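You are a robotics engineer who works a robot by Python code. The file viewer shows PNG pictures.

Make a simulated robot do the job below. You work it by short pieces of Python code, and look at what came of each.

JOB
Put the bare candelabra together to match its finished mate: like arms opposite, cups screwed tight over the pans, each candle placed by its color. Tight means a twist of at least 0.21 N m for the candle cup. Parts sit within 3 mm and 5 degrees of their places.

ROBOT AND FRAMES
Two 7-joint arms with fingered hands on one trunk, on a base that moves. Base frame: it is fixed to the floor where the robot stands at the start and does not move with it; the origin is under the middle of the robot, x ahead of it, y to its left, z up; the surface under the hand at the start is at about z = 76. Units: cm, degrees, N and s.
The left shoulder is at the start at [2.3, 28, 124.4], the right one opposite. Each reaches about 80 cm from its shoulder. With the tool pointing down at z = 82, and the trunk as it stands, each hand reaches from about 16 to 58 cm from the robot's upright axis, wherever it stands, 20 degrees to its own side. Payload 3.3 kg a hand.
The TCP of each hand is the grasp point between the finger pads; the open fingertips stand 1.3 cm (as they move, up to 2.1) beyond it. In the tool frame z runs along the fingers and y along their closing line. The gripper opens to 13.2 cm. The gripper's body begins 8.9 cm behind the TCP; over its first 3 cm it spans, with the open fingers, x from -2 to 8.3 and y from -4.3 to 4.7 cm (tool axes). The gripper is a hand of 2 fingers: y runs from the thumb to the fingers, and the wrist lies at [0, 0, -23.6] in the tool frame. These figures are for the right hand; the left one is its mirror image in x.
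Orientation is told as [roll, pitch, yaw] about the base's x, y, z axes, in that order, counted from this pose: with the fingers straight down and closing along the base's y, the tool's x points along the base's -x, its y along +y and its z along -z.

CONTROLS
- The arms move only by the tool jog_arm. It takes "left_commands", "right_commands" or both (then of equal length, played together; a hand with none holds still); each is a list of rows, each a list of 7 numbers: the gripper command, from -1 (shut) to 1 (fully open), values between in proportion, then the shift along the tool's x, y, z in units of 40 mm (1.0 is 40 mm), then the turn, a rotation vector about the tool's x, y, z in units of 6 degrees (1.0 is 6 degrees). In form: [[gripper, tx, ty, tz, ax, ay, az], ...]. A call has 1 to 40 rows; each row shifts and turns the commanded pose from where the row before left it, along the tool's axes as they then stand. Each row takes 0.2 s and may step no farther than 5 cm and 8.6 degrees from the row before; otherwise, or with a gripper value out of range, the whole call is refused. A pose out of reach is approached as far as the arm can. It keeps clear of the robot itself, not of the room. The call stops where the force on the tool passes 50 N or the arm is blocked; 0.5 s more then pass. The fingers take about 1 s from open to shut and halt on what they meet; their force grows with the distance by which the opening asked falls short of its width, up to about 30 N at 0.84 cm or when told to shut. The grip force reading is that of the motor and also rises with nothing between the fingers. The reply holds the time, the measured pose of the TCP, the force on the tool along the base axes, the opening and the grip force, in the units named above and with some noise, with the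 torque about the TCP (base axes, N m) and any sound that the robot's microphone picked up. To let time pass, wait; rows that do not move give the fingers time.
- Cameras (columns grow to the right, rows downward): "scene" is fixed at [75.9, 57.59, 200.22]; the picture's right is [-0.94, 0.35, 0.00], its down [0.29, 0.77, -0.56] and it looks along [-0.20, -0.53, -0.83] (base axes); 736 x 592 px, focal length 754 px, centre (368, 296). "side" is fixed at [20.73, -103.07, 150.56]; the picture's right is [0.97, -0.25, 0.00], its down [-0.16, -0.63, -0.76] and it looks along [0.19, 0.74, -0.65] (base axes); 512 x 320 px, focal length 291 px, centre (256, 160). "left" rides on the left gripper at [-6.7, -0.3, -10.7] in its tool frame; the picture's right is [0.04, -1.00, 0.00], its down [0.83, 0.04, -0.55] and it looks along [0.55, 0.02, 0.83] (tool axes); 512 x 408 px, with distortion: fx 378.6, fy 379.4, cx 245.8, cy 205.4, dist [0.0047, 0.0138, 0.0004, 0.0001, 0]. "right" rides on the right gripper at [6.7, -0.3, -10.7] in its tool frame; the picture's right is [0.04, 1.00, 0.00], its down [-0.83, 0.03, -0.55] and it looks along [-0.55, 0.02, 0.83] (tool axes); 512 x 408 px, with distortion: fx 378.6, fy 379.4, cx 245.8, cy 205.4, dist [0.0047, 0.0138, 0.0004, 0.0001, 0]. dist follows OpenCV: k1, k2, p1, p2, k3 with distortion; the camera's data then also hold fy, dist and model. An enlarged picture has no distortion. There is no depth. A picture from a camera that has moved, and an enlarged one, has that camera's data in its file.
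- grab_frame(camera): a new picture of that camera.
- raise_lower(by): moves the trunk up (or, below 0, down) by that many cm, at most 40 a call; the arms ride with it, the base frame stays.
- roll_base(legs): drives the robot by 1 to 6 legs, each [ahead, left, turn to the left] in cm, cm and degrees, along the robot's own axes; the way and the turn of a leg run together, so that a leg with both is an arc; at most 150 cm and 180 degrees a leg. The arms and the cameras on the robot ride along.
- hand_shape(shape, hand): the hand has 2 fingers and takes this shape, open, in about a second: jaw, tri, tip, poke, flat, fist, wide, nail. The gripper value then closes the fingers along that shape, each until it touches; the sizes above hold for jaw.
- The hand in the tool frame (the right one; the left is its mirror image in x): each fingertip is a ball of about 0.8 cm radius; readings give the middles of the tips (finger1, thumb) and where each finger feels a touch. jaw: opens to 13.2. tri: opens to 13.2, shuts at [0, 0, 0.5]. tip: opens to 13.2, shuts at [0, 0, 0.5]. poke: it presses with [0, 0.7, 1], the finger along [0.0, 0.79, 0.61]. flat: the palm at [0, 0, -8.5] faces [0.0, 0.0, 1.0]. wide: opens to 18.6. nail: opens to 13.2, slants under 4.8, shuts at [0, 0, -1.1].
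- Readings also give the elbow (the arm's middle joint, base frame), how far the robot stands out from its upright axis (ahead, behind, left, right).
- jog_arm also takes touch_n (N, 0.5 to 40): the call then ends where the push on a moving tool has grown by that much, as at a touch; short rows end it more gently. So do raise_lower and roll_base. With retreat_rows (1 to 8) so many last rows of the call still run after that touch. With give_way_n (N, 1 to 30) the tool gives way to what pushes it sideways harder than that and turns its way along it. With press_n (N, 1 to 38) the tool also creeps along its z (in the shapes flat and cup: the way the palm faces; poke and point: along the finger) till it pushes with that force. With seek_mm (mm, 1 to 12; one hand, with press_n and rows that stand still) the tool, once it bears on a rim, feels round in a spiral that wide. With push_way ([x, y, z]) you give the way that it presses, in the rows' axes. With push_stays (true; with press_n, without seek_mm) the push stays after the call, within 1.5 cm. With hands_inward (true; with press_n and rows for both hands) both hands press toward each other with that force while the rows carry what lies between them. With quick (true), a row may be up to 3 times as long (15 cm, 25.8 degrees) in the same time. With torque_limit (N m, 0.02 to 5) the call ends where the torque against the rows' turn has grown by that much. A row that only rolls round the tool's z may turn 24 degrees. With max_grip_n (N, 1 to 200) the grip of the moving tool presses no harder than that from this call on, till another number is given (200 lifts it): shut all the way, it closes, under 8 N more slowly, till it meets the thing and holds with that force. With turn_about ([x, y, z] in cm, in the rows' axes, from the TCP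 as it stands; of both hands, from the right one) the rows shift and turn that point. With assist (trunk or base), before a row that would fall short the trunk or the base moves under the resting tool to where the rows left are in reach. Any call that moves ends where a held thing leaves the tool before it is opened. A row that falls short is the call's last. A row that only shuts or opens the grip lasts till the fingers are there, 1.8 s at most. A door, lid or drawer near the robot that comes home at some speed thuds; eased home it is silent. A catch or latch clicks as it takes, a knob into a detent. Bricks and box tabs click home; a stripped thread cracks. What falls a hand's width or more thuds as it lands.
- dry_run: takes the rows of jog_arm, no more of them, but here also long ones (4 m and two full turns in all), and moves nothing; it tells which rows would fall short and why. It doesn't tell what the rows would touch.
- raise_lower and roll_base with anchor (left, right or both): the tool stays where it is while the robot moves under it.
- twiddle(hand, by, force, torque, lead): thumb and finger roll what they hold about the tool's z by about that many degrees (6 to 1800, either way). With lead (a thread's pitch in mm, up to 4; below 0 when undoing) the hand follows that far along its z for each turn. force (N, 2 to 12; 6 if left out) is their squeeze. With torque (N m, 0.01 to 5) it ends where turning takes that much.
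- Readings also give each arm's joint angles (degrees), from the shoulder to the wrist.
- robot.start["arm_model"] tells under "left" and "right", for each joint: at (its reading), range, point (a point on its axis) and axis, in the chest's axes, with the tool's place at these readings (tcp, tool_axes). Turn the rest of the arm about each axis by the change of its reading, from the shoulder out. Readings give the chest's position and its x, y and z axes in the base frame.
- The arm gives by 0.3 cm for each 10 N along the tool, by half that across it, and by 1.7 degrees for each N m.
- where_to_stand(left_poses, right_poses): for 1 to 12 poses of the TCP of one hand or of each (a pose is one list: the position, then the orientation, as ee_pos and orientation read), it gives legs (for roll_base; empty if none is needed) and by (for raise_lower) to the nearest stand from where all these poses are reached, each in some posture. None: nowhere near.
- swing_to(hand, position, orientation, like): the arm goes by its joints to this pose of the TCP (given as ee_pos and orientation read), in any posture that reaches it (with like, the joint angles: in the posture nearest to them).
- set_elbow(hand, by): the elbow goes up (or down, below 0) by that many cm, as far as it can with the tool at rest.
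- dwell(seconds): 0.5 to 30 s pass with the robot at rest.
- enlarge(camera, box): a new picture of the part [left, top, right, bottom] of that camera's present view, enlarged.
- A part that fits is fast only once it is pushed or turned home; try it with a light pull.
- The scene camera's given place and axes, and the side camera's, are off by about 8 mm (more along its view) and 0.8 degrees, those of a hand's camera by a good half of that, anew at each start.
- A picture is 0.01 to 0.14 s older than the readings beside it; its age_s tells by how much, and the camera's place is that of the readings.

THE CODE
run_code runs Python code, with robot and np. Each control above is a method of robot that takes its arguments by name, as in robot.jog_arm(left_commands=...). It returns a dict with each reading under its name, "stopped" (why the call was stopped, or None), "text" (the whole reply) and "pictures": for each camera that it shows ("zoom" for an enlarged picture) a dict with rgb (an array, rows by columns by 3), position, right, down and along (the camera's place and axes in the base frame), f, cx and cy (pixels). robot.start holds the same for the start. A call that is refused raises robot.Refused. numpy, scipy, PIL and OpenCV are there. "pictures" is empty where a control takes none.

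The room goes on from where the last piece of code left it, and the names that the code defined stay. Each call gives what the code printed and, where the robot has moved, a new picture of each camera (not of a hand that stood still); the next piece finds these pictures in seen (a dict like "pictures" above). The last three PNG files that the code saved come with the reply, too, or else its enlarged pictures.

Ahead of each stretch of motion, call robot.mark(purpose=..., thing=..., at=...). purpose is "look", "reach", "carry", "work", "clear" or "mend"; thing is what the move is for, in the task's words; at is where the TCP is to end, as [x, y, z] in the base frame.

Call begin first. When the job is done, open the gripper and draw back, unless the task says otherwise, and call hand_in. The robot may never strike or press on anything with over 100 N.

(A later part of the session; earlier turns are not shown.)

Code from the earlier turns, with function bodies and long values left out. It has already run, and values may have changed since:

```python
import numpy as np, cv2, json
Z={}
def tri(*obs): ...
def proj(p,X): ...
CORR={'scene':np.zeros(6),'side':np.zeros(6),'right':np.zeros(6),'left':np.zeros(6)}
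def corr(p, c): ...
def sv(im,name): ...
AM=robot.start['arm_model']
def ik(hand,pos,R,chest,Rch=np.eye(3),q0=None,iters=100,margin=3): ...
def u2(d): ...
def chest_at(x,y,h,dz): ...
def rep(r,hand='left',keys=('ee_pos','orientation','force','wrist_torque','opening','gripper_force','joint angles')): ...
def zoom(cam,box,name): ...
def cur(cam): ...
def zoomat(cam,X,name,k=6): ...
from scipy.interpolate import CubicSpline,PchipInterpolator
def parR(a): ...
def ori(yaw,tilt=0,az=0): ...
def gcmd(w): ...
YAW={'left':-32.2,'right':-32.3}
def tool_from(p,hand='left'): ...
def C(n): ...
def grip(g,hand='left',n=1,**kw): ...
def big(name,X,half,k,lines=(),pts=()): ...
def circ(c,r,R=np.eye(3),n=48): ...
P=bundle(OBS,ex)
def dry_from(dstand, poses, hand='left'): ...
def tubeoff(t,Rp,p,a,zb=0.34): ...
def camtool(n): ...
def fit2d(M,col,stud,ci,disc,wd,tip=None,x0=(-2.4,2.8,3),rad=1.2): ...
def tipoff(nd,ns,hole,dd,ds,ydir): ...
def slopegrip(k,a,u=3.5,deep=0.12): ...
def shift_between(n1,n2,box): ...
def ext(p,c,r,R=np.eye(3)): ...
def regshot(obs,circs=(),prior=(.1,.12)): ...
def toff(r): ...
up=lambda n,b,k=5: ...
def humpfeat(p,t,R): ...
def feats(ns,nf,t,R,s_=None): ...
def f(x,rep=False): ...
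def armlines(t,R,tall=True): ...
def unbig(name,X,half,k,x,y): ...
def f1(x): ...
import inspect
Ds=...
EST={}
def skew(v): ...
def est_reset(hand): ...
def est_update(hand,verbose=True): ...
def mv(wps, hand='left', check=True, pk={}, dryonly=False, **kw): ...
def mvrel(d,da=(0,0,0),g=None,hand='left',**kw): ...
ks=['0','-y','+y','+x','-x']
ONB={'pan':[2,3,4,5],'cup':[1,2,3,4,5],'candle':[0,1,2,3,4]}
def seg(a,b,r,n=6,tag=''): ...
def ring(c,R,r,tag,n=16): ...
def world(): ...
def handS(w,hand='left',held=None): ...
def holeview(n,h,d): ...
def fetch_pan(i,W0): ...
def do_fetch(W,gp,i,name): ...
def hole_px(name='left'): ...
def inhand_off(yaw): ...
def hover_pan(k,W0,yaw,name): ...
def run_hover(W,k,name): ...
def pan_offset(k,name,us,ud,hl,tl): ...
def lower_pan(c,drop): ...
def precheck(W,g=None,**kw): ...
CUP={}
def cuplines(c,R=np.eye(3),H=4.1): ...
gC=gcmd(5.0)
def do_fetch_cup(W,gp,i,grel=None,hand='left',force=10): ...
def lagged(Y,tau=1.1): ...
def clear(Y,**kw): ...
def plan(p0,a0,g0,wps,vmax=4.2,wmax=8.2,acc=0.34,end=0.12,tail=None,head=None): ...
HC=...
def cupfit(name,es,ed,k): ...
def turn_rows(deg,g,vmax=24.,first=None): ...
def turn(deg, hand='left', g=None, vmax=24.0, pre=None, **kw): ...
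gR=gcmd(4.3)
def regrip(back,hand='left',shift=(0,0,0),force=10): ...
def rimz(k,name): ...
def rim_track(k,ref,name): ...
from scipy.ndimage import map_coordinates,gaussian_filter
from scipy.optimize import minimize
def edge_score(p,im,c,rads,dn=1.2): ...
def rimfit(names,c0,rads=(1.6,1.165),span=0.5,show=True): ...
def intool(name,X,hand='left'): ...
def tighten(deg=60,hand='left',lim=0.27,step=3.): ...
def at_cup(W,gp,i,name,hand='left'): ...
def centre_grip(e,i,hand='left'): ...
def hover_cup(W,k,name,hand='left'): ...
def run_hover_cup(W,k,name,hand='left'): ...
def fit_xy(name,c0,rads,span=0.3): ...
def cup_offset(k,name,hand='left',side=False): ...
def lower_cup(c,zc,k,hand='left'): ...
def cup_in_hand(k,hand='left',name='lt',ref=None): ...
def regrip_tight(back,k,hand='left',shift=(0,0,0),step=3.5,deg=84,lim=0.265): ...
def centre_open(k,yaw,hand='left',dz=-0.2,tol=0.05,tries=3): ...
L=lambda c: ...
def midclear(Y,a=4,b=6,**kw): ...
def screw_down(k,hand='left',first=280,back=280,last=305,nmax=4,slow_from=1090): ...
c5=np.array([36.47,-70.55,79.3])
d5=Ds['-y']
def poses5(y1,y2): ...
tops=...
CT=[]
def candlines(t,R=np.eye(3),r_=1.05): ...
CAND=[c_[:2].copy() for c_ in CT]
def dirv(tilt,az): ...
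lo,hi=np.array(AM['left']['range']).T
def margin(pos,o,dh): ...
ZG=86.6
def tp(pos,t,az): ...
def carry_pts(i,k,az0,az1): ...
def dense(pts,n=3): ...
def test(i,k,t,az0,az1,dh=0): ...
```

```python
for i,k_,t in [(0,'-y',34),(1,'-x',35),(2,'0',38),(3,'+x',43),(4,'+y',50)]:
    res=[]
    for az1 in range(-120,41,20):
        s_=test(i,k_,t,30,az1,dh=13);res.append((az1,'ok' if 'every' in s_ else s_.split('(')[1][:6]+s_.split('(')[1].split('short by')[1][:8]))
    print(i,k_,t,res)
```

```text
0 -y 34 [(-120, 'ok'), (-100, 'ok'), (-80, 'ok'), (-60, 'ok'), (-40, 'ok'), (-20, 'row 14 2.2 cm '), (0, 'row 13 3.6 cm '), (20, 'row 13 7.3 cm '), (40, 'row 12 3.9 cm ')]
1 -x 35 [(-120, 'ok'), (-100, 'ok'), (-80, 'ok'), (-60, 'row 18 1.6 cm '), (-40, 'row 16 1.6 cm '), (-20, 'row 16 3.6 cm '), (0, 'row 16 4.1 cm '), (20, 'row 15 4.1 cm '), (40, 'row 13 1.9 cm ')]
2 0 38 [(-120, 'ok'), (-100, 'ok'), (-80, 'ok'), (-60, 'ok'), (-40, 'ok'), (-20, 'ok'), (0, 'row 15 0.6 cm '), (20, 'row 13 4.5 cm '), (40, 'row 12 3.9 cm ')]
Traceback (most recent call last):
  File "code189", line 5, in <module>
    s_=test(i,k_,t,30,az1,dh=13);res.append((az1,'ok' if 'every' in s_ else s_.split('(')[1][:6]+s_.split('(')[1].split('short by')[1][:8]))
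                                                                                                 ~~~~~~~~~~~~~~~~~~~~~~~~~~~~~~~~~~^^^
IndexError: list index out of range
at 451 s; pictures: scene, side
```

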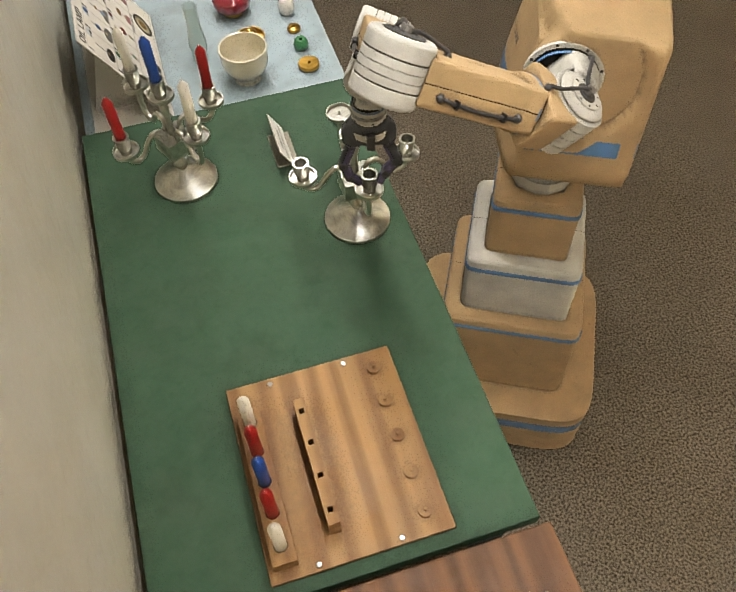

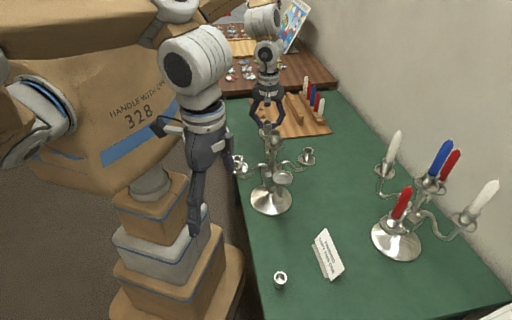

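```python
for i,k_,t in [(3,'+x',43),(4,'+y',50),(4,'+y',47)]:
    res=[]
    for az1 in range(-120,41,20):
        s_=test(i,k_,t,30,az1,dh=13);res.append((az1,'ok' if 'every' in s_ else s_.split('(')[1][:44]))
    print(i,k_,t);[print('    ',x) for x in res]
```

```text
3 +x 43
     (-120, 'row 14: joint 3, 7 at its end ')
     (-100, 'ok')
     (-80, 'ok')
     (-60, 'ok')
     (-40, 'ok')
     (-20, 'ok')
     (0, 'ok')
     (20, "row 12: the arm would meet the robot's body;")
     (40, "row 12: the arm would meet the robot's body;")
4 +y 50
     (-120, 'row 13: joint 3, 7 at its end ')
     (-100, 'row 14: joint 3, 7 at its end ')
     (-80, 'ok')
     (-60, 'row 12: joint 3, 4 at its end ')
     (-40, 'row 12: joint 3, 4 at its end ')
     (-20, 'row 13: joint 4 at its end ')
     (0, "row 13: the arm would meet the robot's body;")
     (20, "row 13: the arm would meet the robot's body;")
     (40, "row 12: the arm would meet the robot's body;")
4 +y 47
     (-120, 'row 13: joint 3, 7 at its end ')
     (-100, 'row 14: joint 3, 7 at its end ')
     (-80, 'ok')
     (-60, 'row 13: joint 3, 4 at its end ')
     (-40, 'row 13: joint 4 at its end ')
     (-20, 'row 13: joint 4 at its end ')
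     (0, "row 14: the arm would meet the robot's body;")
     (20, "row 14: the arm would meet the robot's body;")
     (40, "row 13: the arm would meet the robot's body;")
at 451 s; pictures: scene, side
```

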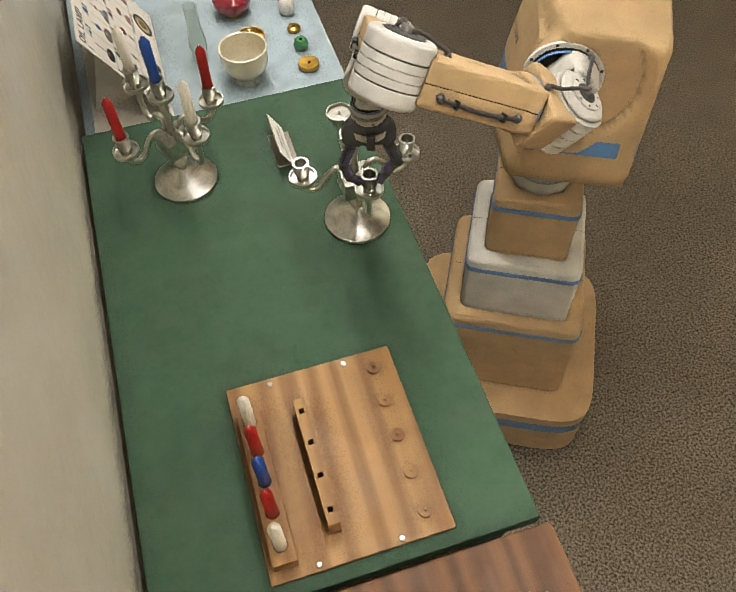

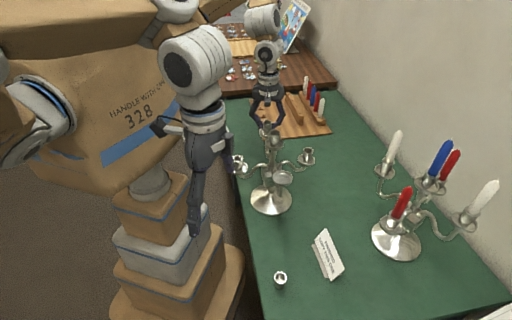

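```python
robot.mark(purpose="clear",thing="the tightened cup",at=[float(x) for x in EST['left'][0]+[5,3,5]])
r=grip(gR);YAW['left']=-105;est_reset('left');p0,a0,_=EST['left']
W=[(p0+[0,0,2.0],ori(-104),gC),(p0+[1.0,0.8,4.2],ori(-99),gC),(p0+[6,3.5,5],ori(-80),gcmd(4.5))]
Y=mv(W,dryonly=True,pk=dict(vmax=3,head=(2,1.2)));clear(Y)
r=mv(W,pk=dict(vmax=3,head=(2,1.2)))
robot.mark(purpose="reach",thing="last candle cup, with the right hand",at=[float(x) for x in c5])
r=robot.roll_base(legs=[[0,0,14]]);rep(r);rep(r,'right');print(r['robot x, y, heading'])
YAW['left']+=14;YAW['right']+=14;est_reset('left');est_reset('right');print(EST['left'][:2],EST['right'][:2])
zoomat('scene',c5,'s96a');zoomat('side',c5,'d96a');zoomat('scene',d5,'s96b')
```

```text
t 452.1 stopped None ee_pos=[43.72, -30.81, 99.36] orientation=[0.1, 0.2, -105.9] force=[-0.2, -0.4, 0.1] wrist_torque=[0.01, 0.08, 0.04] opening=4.34 gripper_force=0.2 joint angles=[127.0, 28.4, -124.6, 126.0, -59.6, 16.4, -161.3]
    left_mean force [0.99, 0.04, -0.58]
    right_mean force [0.03, -0.09, -0.01]
    left joints allow a turn about the tool's z of [10.0, -330.0]
8 rows ok
   clearance [('cup+y', (0.47, 'tip', 0.0)), ('pan+y', (1.4, 'tip', 0.0)), ('stud+y', (5.59, 'tip', 3.7))]
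   clearance [('cup+y', (0.47, 'tip', 0.0)), ('pan+y', (1.4, 'tip', 0.0)), ('stud+y', (5.09, 'tip', 4.2))]
t 454.2 stopped None ee_pos=[49.9, -27.32, 104.44] orientation=[-0.2, -0.1, -80.1] force=[0.0, 0.4, 0.7] wrist_torque=[0.01, 0.02, -0.01] opening=4.58 gripper_force=0.1 joint angles=[135.1, 37.1, -128.1, 117.1, -66.6, 26.4, -154.1]
    left joints allow a turn about the tool's z of [20.0, -330.0]
   measured [ 49.85 -27.21 104.39] [-80.09  -0.15   0.17] est [ 49.82 -27.25 104.41] [-80.03  -0.12   0.13]
   rows 8 miss [ 0.11  0.12 -0.07] [-0.09 -0.15  0.17]
t 455.5 stopped None ee_pos=[47.05, -16.41, 104.31] orientation=[-0.1, -0.1, -66.1] force=[1.0, 0.8, 0.4] wrist_torque=[0.02, -0.04, 0.01] opening=4.58 gripper_force=0.1 joint angles=[135.1, 37.2, -128.1, 117.4, -66.6, 26.2, -154.0]
t 455.5 stopped None ee_pos=[31.03, -63.9, 113.86] orientation=[0.1, 0.2, -18.3] force=[0.4, -0.3, -0.7] wrist_torque=[0.0, -0.02, 0.0] opening=13.18 gripper_force=0.0 joint angles=[140.3, 25.5, -113.4, 108.2, -76.4, 41.5, 78.5]
[4.07, -32.33, -18.1]
[array([ 46.98, -16.36, 104.32]), array([-66.09,  -0.13,   0.05])] [array([ 30.99, -63.93, 113.79]), array([-18.26,   0.13,   0.11])]
at 456 s; pictures: scene, right, left, side, s96a.png, d96a.png, s96b.png
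```

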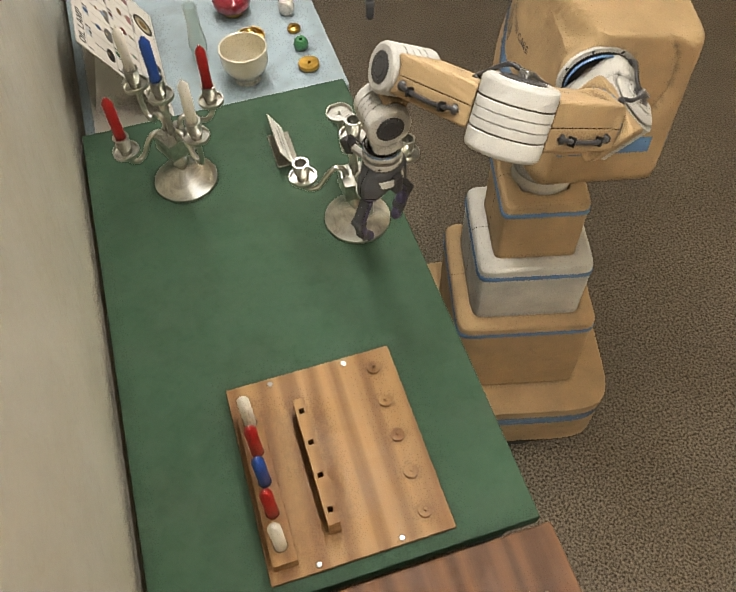

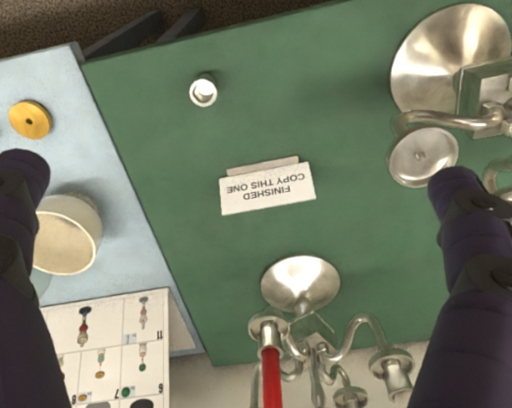

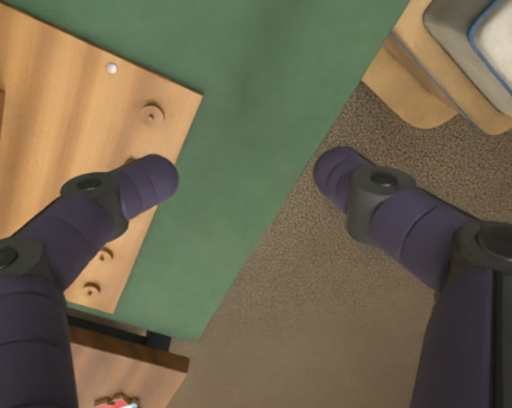

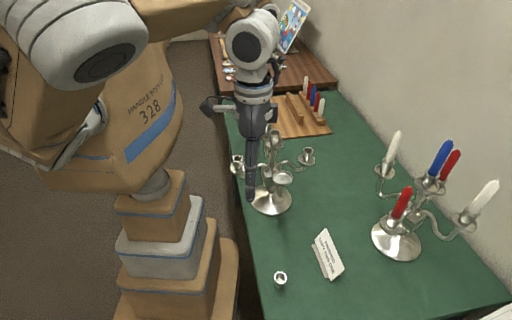

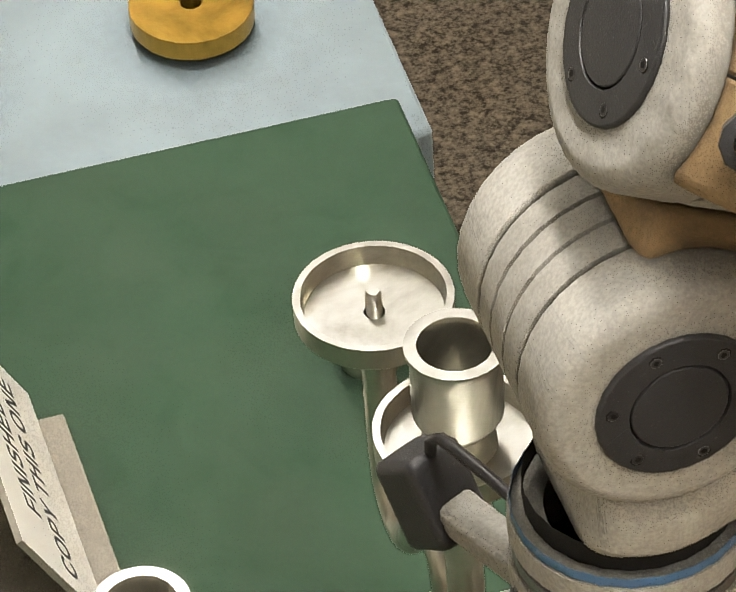

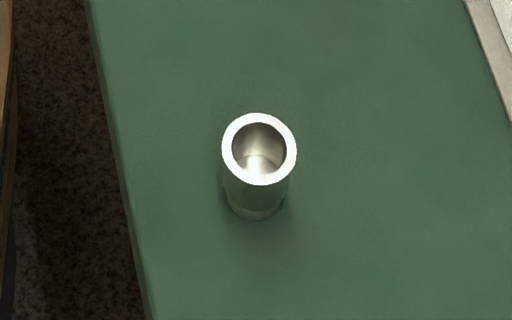

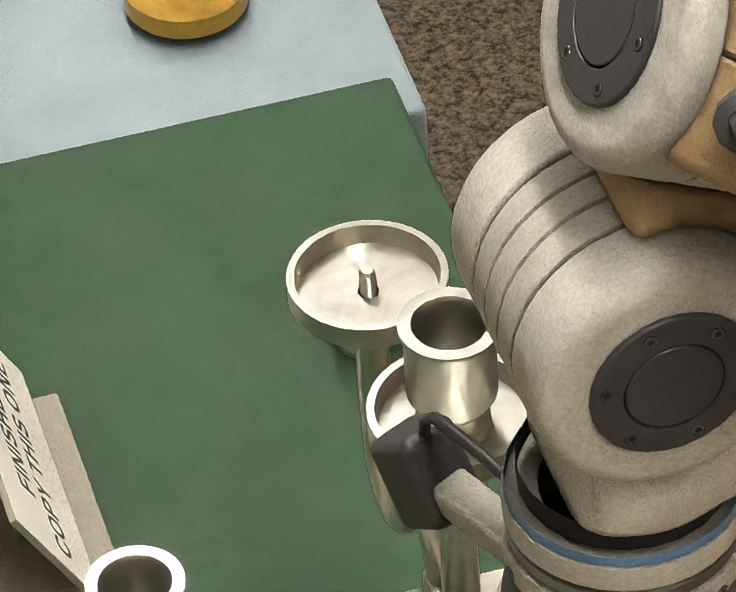

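```python
Z['r96']=robot.enlarge(camera='right',box=[153,50,253,130])['pictures']['zoom']
a_=fit_xy('d96a',np.r_[c5[:2],80.33],(1.6,1.165));b_=fit_xy('r96',np.r_[c5[:2],80.33],(1.6,1.165),span=0.8);print(a_,b_,P['cup5'])
L=lambda c:[(circ(c+[0,0,0.26],.36),(255,0,0)),(circ(c+[0,0,1.1],0.2),(0,0,255))]
zoomat('side',d5,'d96b')
sv(np.hstack([big('s96b',d5+[0,0,.7],24,6,L(d5)),big('d96b',d5+[0,0,.7],18,8,L(d5))]),'o')
CUP[5]=np.r_[(2*a_[:2]+P['cup5'][:2])/3,80.33]
p0,a0,_=EST['right'];gp=CUP[5]-[0,0,1.0]
W=[([33,-67,104],ori(15),gcmd(8)),([35.5,-70,92],ori(65),gcmd(5.5)),(gp+[0,0,5.5],ori(97),gC),(gp+[0,0,2.5],ori(104),gC),(gp,ori(105),gcmd(4.8))]
Y=mv(W,'right',dryonly=True,pk=dict(vmax=3.8,tail=(4.5,0.9)))
if Y is not None: clear(Y,hand='right',n=5)
```

```text
[ 36.49 -70.53  80.33] [ 36.37 -70.6   80.33] [ 36.49 -70.55  80.34]
23 rows ok
   clearance [('bcup5', (0.85, 'tip', 23.0)), ('sign', (3.42, 'mid', 23.0)), ('pan-y', (11.85, 'wrist', 20.3)), ('disc-y', (14.39, 'distal', 6.5)), ('stud-y', (14.85, 'distal', 6.1))]
   clearance [('bcup5', (0.85, 'tip', 24.8)), ('sign', (3.43, 'mid', 26.0)), ('pan-y', (11.85, 'wrist', 21.1)), ('disc-y', (14.39, 'distal', 7.5)), ('stud-y', (14.85, 'distal', 7.0))]
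at 456 s; pictures: scene, side, d96b.png, o.png
```

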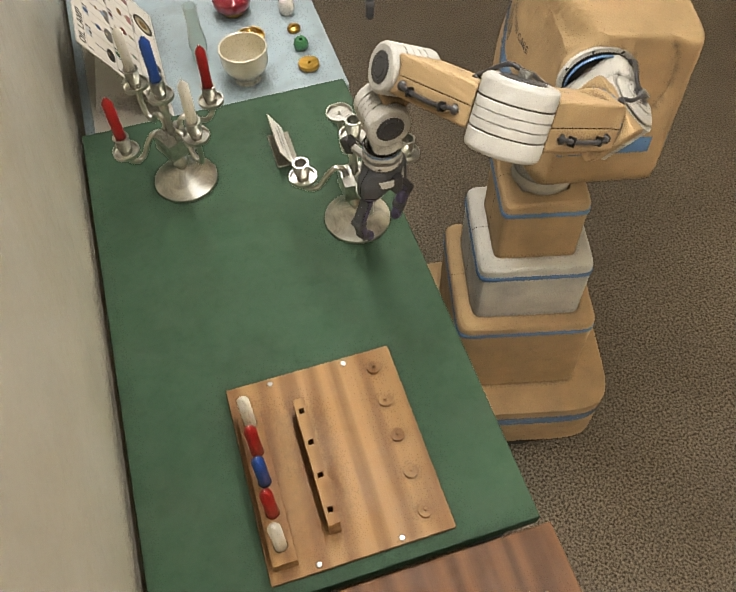

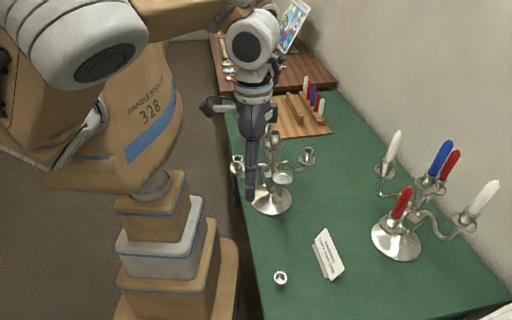

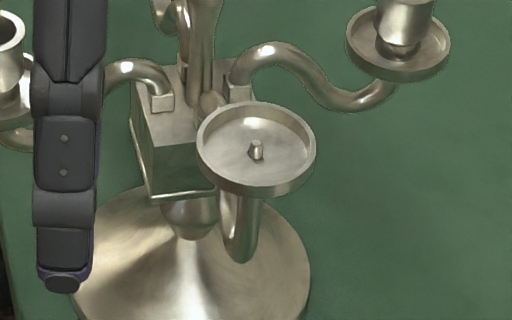

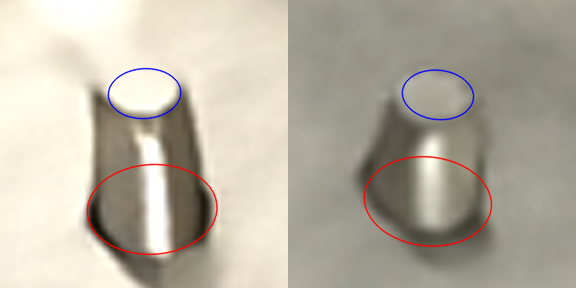

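```python
robot.mark(purpose="reach",thing="last candle cup",at=[float(x) for x in gp])
r=mv(W,'right',pk=dict(vmax=3.8,tail=(4.5,0.9)))
BOXCR=[245-100,180-80,245+100,180+80]
zoom('right',BOXCR,'r97');cl=rimfit(['r97'],CUP[5],span=0.5);print(cl,intool('r97',cl,'right'),r['right_fingertips'])
zoomat('side',gp,'d97')
```

```text
t 460.7 stopped None ee_pos=[36.73, -70.45, 79.35] orientation=[0.1, -0.1, 104.6] force=[-0.1, -0.4, -0.3] wrist_torque=[-0.03, 0.0, -0.01] opening=4.8 gripper_force=0.0 joint angles=[89.2, 22.6, -127.0, 79.5, -52.4, 4.8, -63.8]
    right joints allow a turn about the tool's z of [260.0, -120.0]
   measured [ 36.66 -70.51  79.33] [104.54   0.09   0.07] est [ 36.62 -70.51  79.33] [104.81   0.06  -0.15]
   rows 23 miss [ 0.17  0.03 -0.  ] [-0.46  0.09  0.07]
[ 36.58 -70.67  80.47] [ 0.09  0.04 -1.17] [[-0.04, 3.15, 0.57], [0.0, -3.39, 0.49]]
at 461 s; pictures: scene, right, side, r97.png, o.png, d97.png
```

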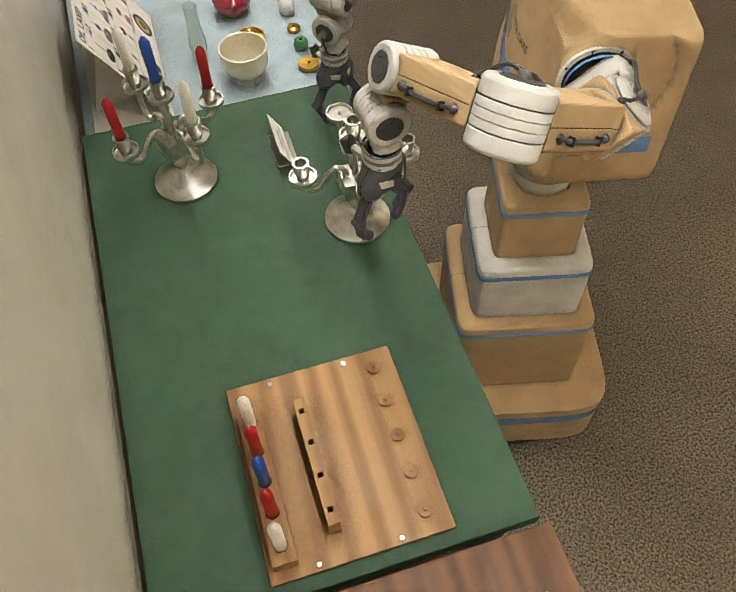

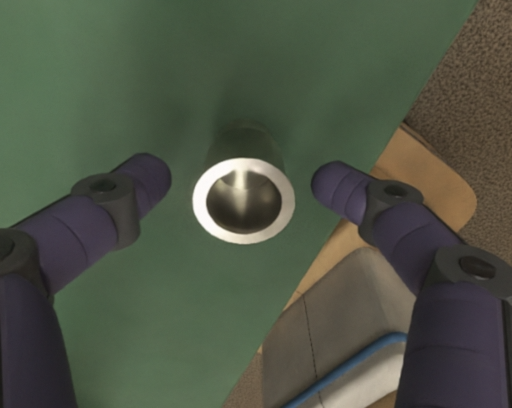

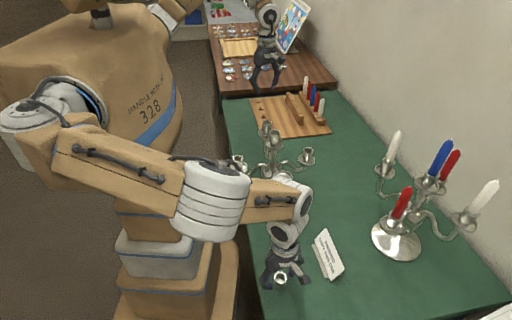

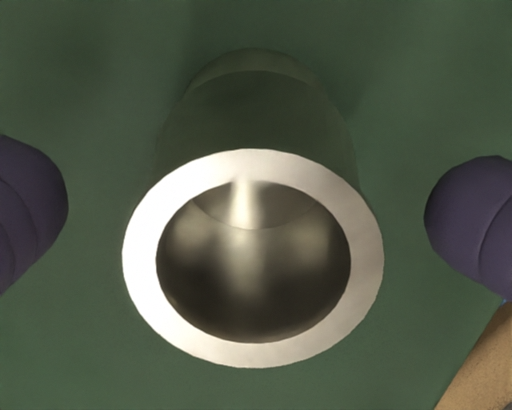

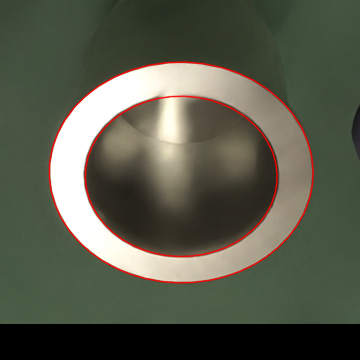

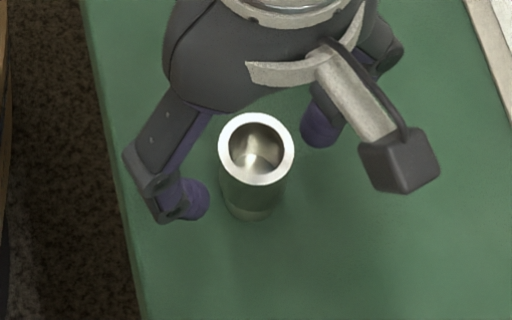

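```python
def tipfit(hand,w):
    out=[];ims=[]
    for s in (1,-1):
        pf=corr(cur(hand),CORR[hand]);Z[hand[0]+'98']=cur(hand);pt,Rt=tool_from(Z[hand[0]+'98'],hand)
        X=pt+Rt@np.array([-0.02,s*(w/2+0.83)-0.05,0.52]);u,v=proj(pf,X)
        z_=robot.enlarge(camera=hand,box=[int(u-50),int(v-40),int(u+50),int(v+40)])['pictures']['zoom'];Z[hand[0]+'98z']=z_;p=C(hand[0]+'98z')
        pt,Rt=tool_from(dict(z_),hand) if False else (pt,Rt)
        # work in the tool frame: the camera's pose relative to the tool comes from its own picture data
        ptz,Rtz=tool_from(z_,hand)
        im=gaussian_filter(np.asarray(z_['rgb']).astype(float),(1.5,1.5,0))
        def outline(x):
            c=ptz+Rtz@np.array([x[0],x[1],0.52]);d=c-p['position'];d/=np.linalg.norm(d)
            e1=Rtz@np.array([0,-s,0.35]);e1-=d*(e1@d);e1/=np.linalg.norm(e1);e2=np.cross(d,e1)
            return proj(p,np.array([c+x[2]*(np.cos(a)*e1+np.sin(a)*e2) for a in np.radians(np.linspace(-85,85,50))])),proj(p,c)
        def f(x):
            q,c=outline(x);n=q-c;n/=np.linalg.norm(n,axis=1)[:,None];a=q+2*n;b=q-2*n
            g=lambda q:np.stack([map_coordinates(im[...,j],[q[:,1],q[:,0]],order=1,mode='nearest') for j in range(3)],1)
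            A,B=g(a),g(b);ch=lambda V:(V[:,1]-V[:,2]*0.5-V[:,0]*0.5)/(V.sum(1)+30)
            return -(np.sqrt(np.abs(ch(A)-ch(B)))).mean()-0.01*np.sqrt(np.linalg.norm(A-B,axis=1)).mean()
        x0=min(([a,s*(w/2+0.83)-0.05+b,r_] for a in np.linspace(-.3,.3,13) for b in np.linspace(-.3,.3,13) for r_ in (.76,.8,.84)),key=f)
        x=minimize(f,x0,method='Nelder-Mead').x;out.append(x)
        I=np.asarray(z_['rgb']).astype(np.uint8).copy();cv2.polylines(I,[np.round(outline(x)[0]*16).astype(np.int32)],False,(255,0,0),1,cv2.LINE_AA,4);ims.append(cv2.resize(I,None,fx=.7,fy=.7))
    print(hand,np.round(out,3),'mean',np.round(np.mean(out,0),3));return ims
sv(np.hstack(tipfit('left',4.58)+tipfit('right',4.8)),'o')
```

```text
left [[ 0.07  3.05  0.83]
 [ 0.08 -3.22  0.87]] mean [ 0.08 -0.08  0.85]
right [[-0.08  3.26  0.84]
 [-0.13 -3.41  0.91]] mean [-0.11 -0.07  0.87]
at 461 s; pictures: o.png
```

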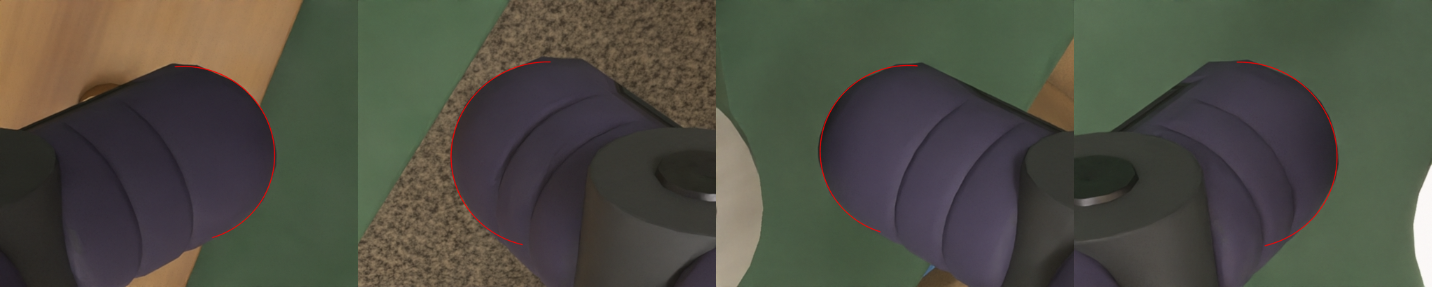

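```python
REFR=np.array([0.08,0.03,-1.15])
r=grip(-1,'right',max_grip_n=10);ONB['cup'].remove(5);print(r['right_touch'],r['right_fingertips']);e=cup_in_hand('-y','right');print('in hand',e)
p0=EST['right'][0];k='-y';hv=Ds[k]+[-0.05,0,4.68]
W=[(p0+[0.0,0.1,2.5],ori(106),None),([37,-68,90],ori(135),None),([38.8,-62,100.5],ori(178),None),([41,-55,103.3],ori(212),None),(hv+[-0.1,-0.3,1.7],ori(225),None),(hv,ori(226),None)]
Y=hover_cup(W,k,'100','right')
if Y is not None and abs(e[0])<0.2:
    midclear(Y,3,4,hand='right',held=HC,w=2.7)
    run_hover_cup(W,k,'100','right')
```

```text
t 462.9 stopped None ee_pos=[36.56, -70.5, 79.4] orientation=[0.0, -0.2, 105.2] force=[0.4, 0.4, -0.1] wrist_torque=[0.0, 0.03, 0.01] opening=2.7 gripper_force=9.8 joint angles=[89.5, 22.7, -127.1, 79.9, -52.5, 4.8, -64.1]
    left_mean force [0.0, 0.09, -0.05]
    right_mean force [-0.11, 0.09, -0.02]
    right_touch [[0.06, 1.49, 0.47], [-0.11, -1.44, 0.41]]
    right joints allow a turn about the tool's z of [250.0, -120.0]
[[0.06, 1.49, 0.47], [-0.11, -1.44, 0.41]] [[-0.02, 2.1, 0.47], [0.04, -1.94, 0.36]]
in hand [ 0.04 -0.02 -0.04]
23 rows ok
   clearance [('stud-y', (0.31, 'held', 23.0)), ('pan-y', (1.16, 'held', 23.0)), ('disc-y', (3.57, 'held', 19.1)), ('sign', (3.82, 'mid', 0.0)), ('arm-y', (5.19, 'held', 16.2))]
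   clearance [('stud-y', (0.35, 'held', 26.0)), ('pan-y', (1.19, 'held', 26.0)), ('disc-y', (3.42, 'held', 20.4)), ('sign', (3.82, 'mid', 0.0)), ('arm-y', (4.96, 'held', 17.5))]
   clearance [('stud-y', (2.94, 'held', 16.0)), ('pan-y', (2.99, 'held', 16.0)), ('disc-y', (3.78, 'held', 16.0)), ('sign', (4.69, 'mid', 0.0))]
t 468.5 stopped None ee_pos=[41.86, -51.86, 100.71] orientation=[0.4, -0.2, -133.9] force=[0.7, 0.3, -0.9] wrist_torque=[0.0, 0.0, 0.01] opening=2.7 gripper_force=10.3 joint angles=[123.4, -6.7, -127.3, 82.7, -52.6, 36.5, -153.4]
    right_touch [[0.08, 1.48, 0.44], [-0.04, -1.42, 0.41]]
    right joints allow a turn about the tool's z of [340.0, -30.0]
   measured [ 41.81 -51.91 100.71] [226.09  -0.44  -0.11] est [ 41.87 -51.91 100.67] [226.12  -0.06  -0.06]
   rows 23 miss [-0.15  0.03  0.06] [ 0.09 -0.44 -0.11]
at 469 s; pictures: scene, right, side, s100.png, d100.png, r100.png
```

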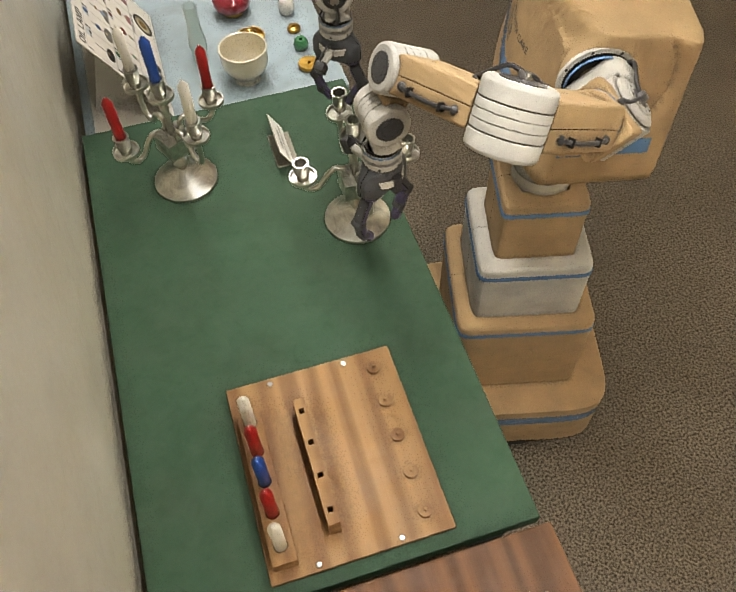

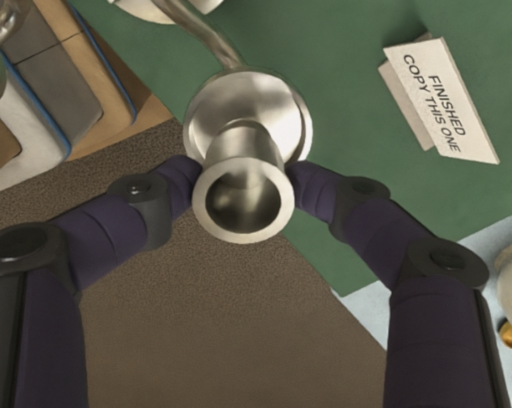

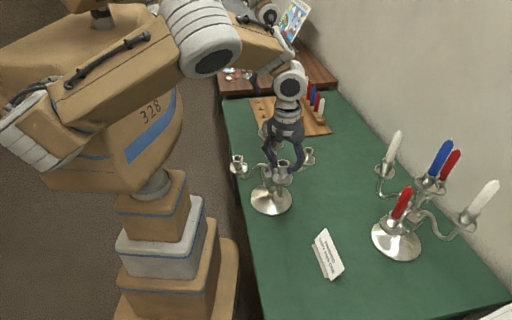

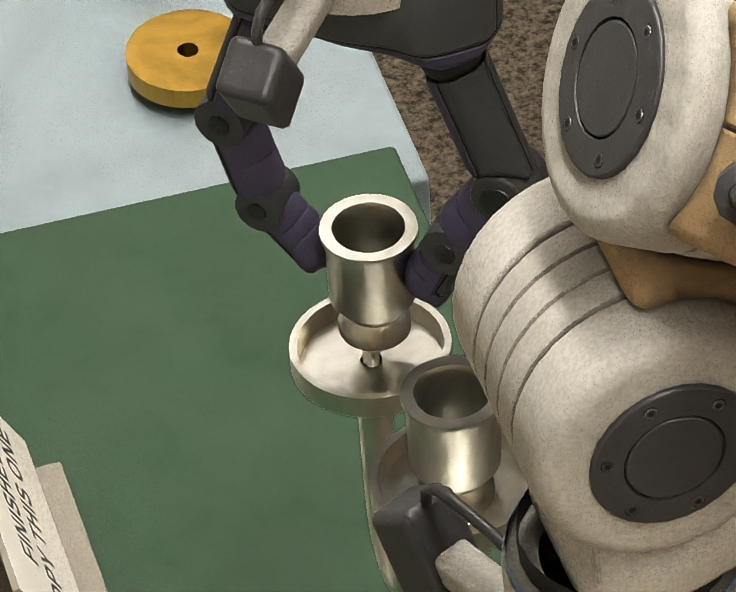

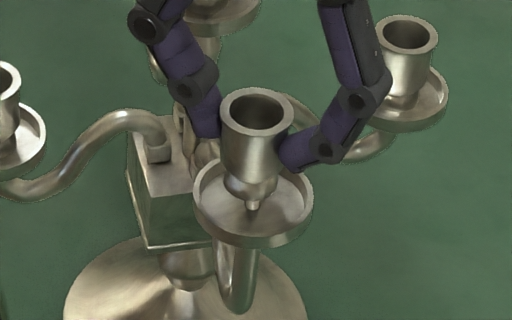

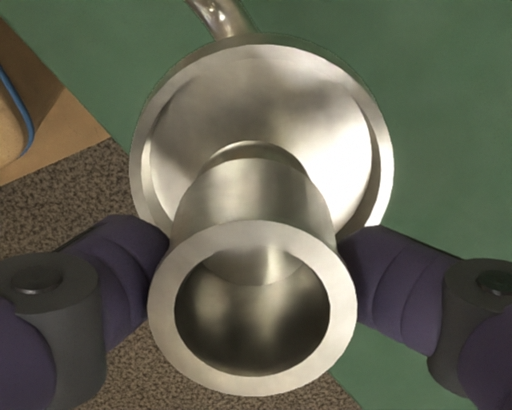

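```python
cd=rimfit(['s100','d100'],Ds[k]+[-0.1,0,5.7],span=0.2,show=False);print(cd,Ds[k]-cd,cup_in_hand(k,'right'))
Ls=lambda c:[(circ(c,1.6),(255,0,0)),(circ(c,1.165),(255,0,0)),(circ(c-[0,0,4.15],1.2),(0,255,255)),(circ(Ds[k]+[0,0,.26],.36),(255,0,255))]
sv(np.hstack([big('s100',cd-[0,0,2.7],120,2,Ls(cd)),big('d100',cd-[0,0,2.7],80,3,Ls(cd))]),'o')
```

```text
[ 41.86 -51.82 101.86] [ 0.15 -0.12 -5.89] [ 0.05 -0.01 -0.05]
at 469 s; pictures: o.png
```

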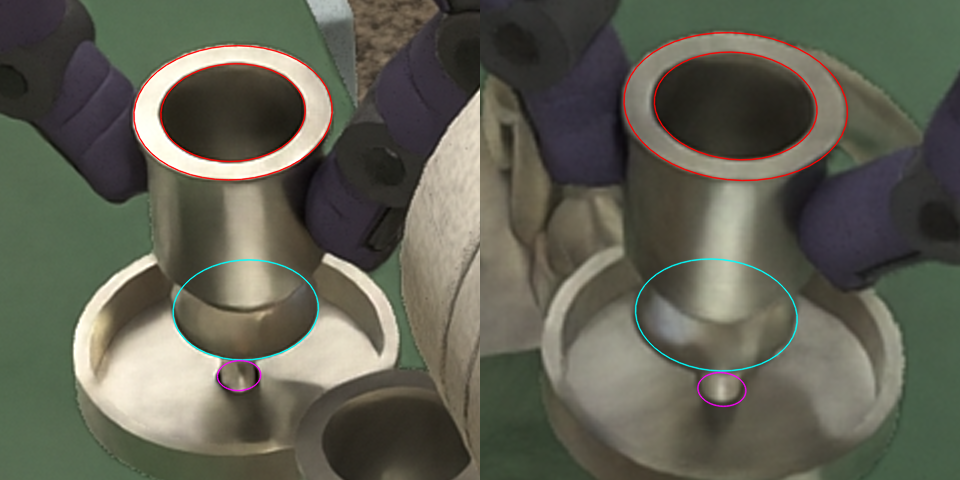

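```python
REFR=np.array([0.10,0.03,-1.22])
src=inspect.getsource(screw_down).replace("slow_from=1090):","slow_from=1090,dz1=0):").replace("r=regrip(back,hand,shift=sh,force=12)","r=regrip(back,hand,shift=np.asarray(sh,float)+[0,0,dz1 if i==0 else 0],force=12)")
exec(src)
zs=EST['right'][0][2]
r=lower_cup([0.15,-0.11],cd[2],k,'right');print(r['right_touch'])
down=zs-EST['right'][0][2]
if r['stopped'] and down>cd[2]-Ds[k][2]-4.7-0.2:
    r,tot=screw_down(k,'right',first=284,back=284,last=305,dz1=-0.15)
zoomat('scene',Ds[k]+[0,0,3],'s101');zoomat('side',Ds[k]+[0,0,3],'d101')
```

```text
t 471.2 stopped stopped in row 11 (right hand): the force on the tool changed by as much as was asked; the commanded pose now lies on the row's line, as far along as the tool got ee_pos=[41.8, -52.09, 99.62] orientation=[0.2, -0.1, -133.9] force=[0.4, -1.1, 2.1] wrist_torque=[0.0, 0.0, 0.01] opening=2.72 gripper_force=9.8 joint angles=[121.8, -6.9, -128.1, 82.2, -52.0, 35.3, -153.6]
    right_touch [[0.0, 1.67, 0.43], [-0.13, -1.5, 0.36]]
    right joints allow a turn about the tool's z of [340.0, -30.0]
    stopped in row 11 (right hand) the force on the tool changed by as much as was asked; the commanded pose now lies on the row's line, as far along as the tool got
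   measured [ 41.82 -51.99  99.65] [226.11  -0.26  -0.1 ] est [ 41.95 -52.    99.65] [226.19  -0.1   -0.08]
   rows 11 miss [-0.2   0.04  0.38] [-0.01 -0.2  -0.04]
   down 1.01458372012074 of 1.1921925005636806
[[0.0, 1.67, 0.43], [-0.13, -1.5, 0.36]]
t 474.4 stopped None ee_pos=[41.85, -52.1, 99.57] orientation=[-0.3, 0.0, -57.8] force=[-0.7, -3.4, 1.9] wrist_torque=[0.01, -0.03, 0.07] opening=2.71 gripper_force=9.9 joint angles=[105.3, -2.7, -99.8, 70.9, -85.0, 16.9, 112.5]
    right_touch [[0.12, 1.59, 0.44], [-0.08, -1.47, 0.42]]
    right joints allow a turn about the tool's z of [60.0, -260.0]
   measured [ 41.87 -52.12  99.55] [-57.84  -0.15   0.22] est [ 41.93 -52.04  99.56] [-57.81  -0.1   -0.04]
cup in hand [-0.04 -0.05 -0.01] 283.9978801561912
t 480.0 stopped None ee_pos=[41.93, -52.04, 99.4] orientation=[0.2, -0.2, -133.9] force=[-1.0, 0.2, -0.3] wrist_torque=[0.0, 0.0, 0.02] opening=2.69 gripper_force=12.0 joint angles=[124.2, -8.4, -133.0, 83.7, -44.8, 37.2, -149.7]
    right_touch [[-0.13, 1.51, 0.51], [0.14, -1.35, 0.43]]
    right joints allow a turn about the tool's z of [340.0, -30.0]
   measured [ 41.91 -52.    99.39] [226.06  -0.29  -0.06] est [ 41.92 -52.03  99.4 ] [226.16  -0.12  -0.04]
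t 483.2 stopped None ee_pos=[41.88, -51.94, 99.43] orientation=[-0.2, -0.2, -57.7] force=[-0.8, -0.8, 0.7] wrist_torque=[0.01, -0.01, 0.03] opening=2.64 gripper_force=11.9 joint angles=[112.6, -4.0, -113.6, 76.3, -70.9, 26.7, 119.9]
    right_touch [[-0.05, 1.5, 0.48], [0.1, -1.39, 0.4]]
    right joints allow a turn about the tool's z of [60.0, -170.0]
   measured [ 41.87 -52.    99.4 ] [-57.77  -0.34   0.14] est [ 41.91 -52.02  99.4 ] [-57.82  -0.15  -0.02]
cup in hand [-0.07 -0.06 -0.16] 567.9782522295579
t 488.7 stopped None ee_pos=[41.83, -51.96, 99.43] orientation=[0.0, -0.4, -133.9] force=[1.0, -0.4, 0.8] wrist_torque=[-0.01, -0.02, -0.07] opening=2.56 gripper_force=12.0 joint angles=[123.5, -8.3, -131.9, 83.0, -46.6, 37.2, -150.5]
    right_touch [[-0.02, 1.59, 0.48], [0.09, -1.4, 0.32]]
    right joints allow a turn about the tool's z of [340.0, -30.0]
   measured [ 41.81 -52.    99.36] [226.    -0.31   0.28] est [ 41.89 -52.02  99.39] [226.15  -0.16   0.  ]
t 491.9 stopped None ee_pos=[41.96, -52.02, 99.48] orientation=[-0.3, 0.1, -57.8] force=[0.7, -0.7, -0.4] wrist_torque=[0.05, -0.02, 0.04] opening=2.56 gripper_force=12.0 joint angles=[112.9, -3.8, -113.6, 76.6, -70.8, 27.1, 119.9]
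    right_touch [[0.0, 1.49, 0.41], [0.05, -1.36, 0.41]]
    right joints allow a turn about the tool's z of [60.0, -170.0]
   measured [ 41.9  -52.03  99.4 ] [-57.8   -0.07   0.38] est [ 41.89 -52.02  99.39] [-57.84  -0.15   0.04]
cup in hand [-0.07 -0.01 -0.09] 851.9670587548021
t 497.9 stopped None ee_pos=[42.01, -51.99, 99.46] orientation=[0.0, 0.0, -133.8] force=[0.1, 1.8, -1.0] wrist_torque=[0.0, 0.02, -0.02] opening=2.57 gripper_force=12.1 joint angles=[123.2, -7.9, -131.9, 83.3, -46.3, 36.7, -150.8]
    right_touch [[-0.05, 1.67, 0.49], [-0.2, -1.39, 0.53]]
    right joints allow a turn about the tool's z of [340.0, -30.0]
   measured [ 41.97 -52.05  99.41] [226.15   0.04   0.02] est [ 41.91 -52.02  99.4 ] [226.16  -0.14   0.04]
t 501.7 stopped stopped in row 16 (right hand): the torque grew by the amount asked; the commanded pose is now the measured one ee_pos=[41.74, -52.1, 99.42] orientation=[-0.2, -0.1, -52.1] force=[0.5, 0.0, -0.5] wrist_torque=[0.02, -0.03, 0.05] opening=2.53 gripper_force=12.3 joint angles=[112.9, -3.6, -113.3, 76.9, -71.0, 26.6, 114.4]
    right_touch [[-0.02, 1.51, 0.56], [0.04, -1.38, 0.53]]
    right joints allow a turn about the tool's z of [60.0, -180.0]
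    stopped in row 16 (right hand) the torque grew by the amount asked; the commanded pose is now the measured one
cup in hand [ 0.01 -0.04  0.01] 1130.3212443422253
at 502 s; pictures: scene, right, side, s101.png, d101.png
```

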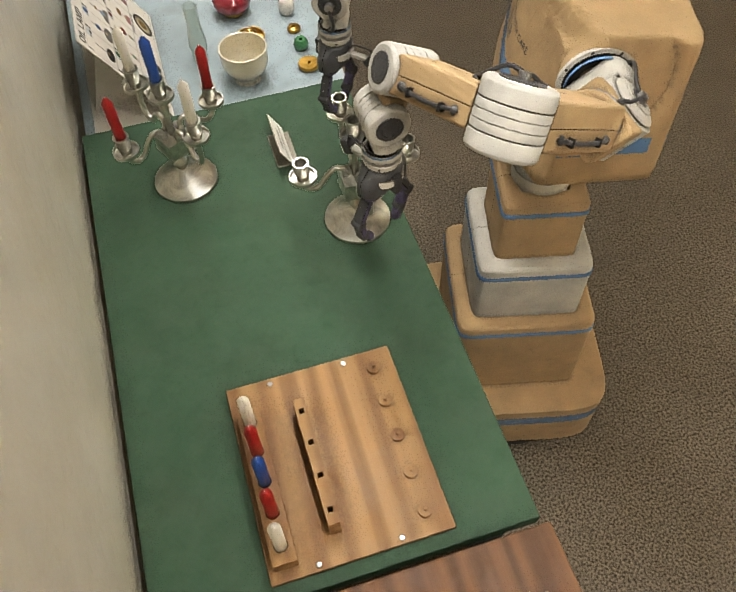

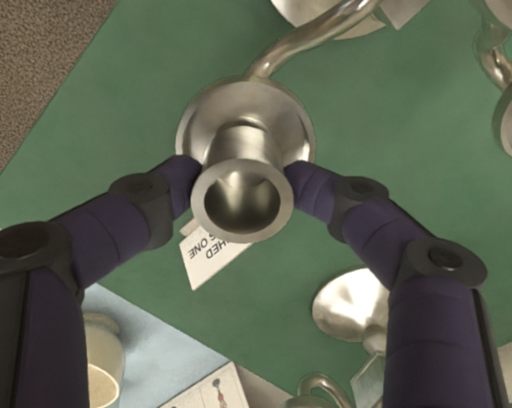

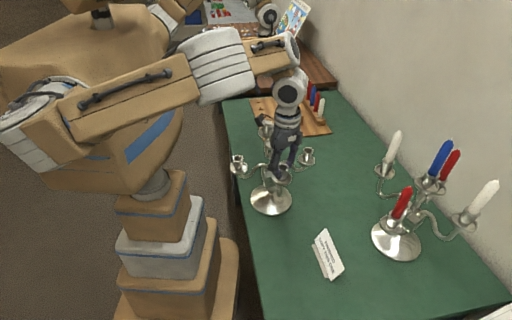

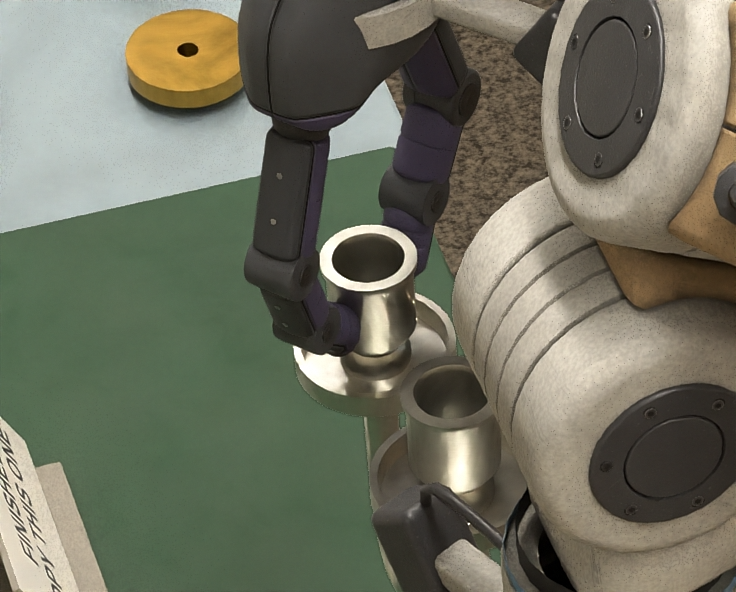

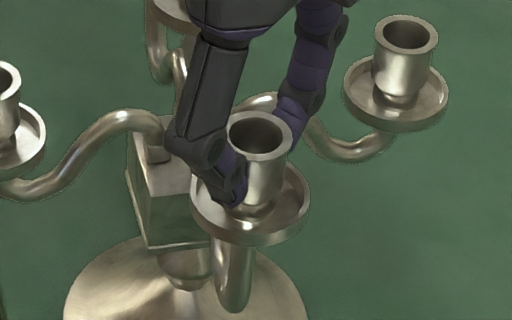

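```python
robot.mark(purpose="work",thing="tighten the candle cup",at=[float(x) for x in EST['right'][0]])
r=grip(-1,'right',max_grip_n=30);e=cup_in_hand(k,'right');print('cup in hand',e)
if r['right_gripper_force']>24 and abs(e[0])<0.16:
    r=tighten(32,'right',0.265,2.0);print('cup in hand',cup_in_hand(k,'right'))
zoomat('side',Ds[k]+[0,0,3],'d102')
```

```text
t 502.5 stopped None ee_pos=[41.73, -52.09, 99.42] orientation=[-0.2, -0.3, -52.2] force=[0.3, -1.6, 0.1] wrist_torque=[0.08, 0.0, -0.02] opening=2.51 gripper_force=30.1 joint angles=[112.9, -3.5, -113.2, 77.0, -71.0, 26.6, 114.4]
    left_mean force [-0.12, 0.35, 0.08]
    right_mean force [-0.28, -0.31, -0.08]
    right_touch [[-0.01, 1.62, 0.42], [-0.01, -1.31, 0.38]]
    right joints allow a turn about the tool's z of [60.0, -180.0]
cup in hand [ 0.02  0.04 -0.05]
t 510.2 stopped stopped in row 16 (right hand): the torque grew by the amount asked; the commanded pose is now the measured one ee_pos=[41.76, -52.13, 99.37] orientation=[0.1, -0.5, -80.7] force=[-2.1, -1.0, 1.3] wrist_torque=[0.02, 0.01, 0.18] opening=2.51 gripper_force=29.7 joint angles=[113.1, -3.7, -114.2, 77.4, -69.9, 26.6, 143.7]
    right_touch [[0.08, 1.61, 0.46], [0.01, -1.36, 0.39]]
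    right joints allow a turn about the tool's z of [30.0, -170.0]
    stopped in row 16 (right hand) the torque grew by the amount asked; the commanded pose is now the measured one
   turned 28.52665745406722 [array([ 41.83, -52.12,  99.35]), array([-80.72,  -0.46,  -0.13])]
cup in hand [ 0.07  0.05 -0.07]
at 510 s; pictures: scene, right, side, d102.png
```

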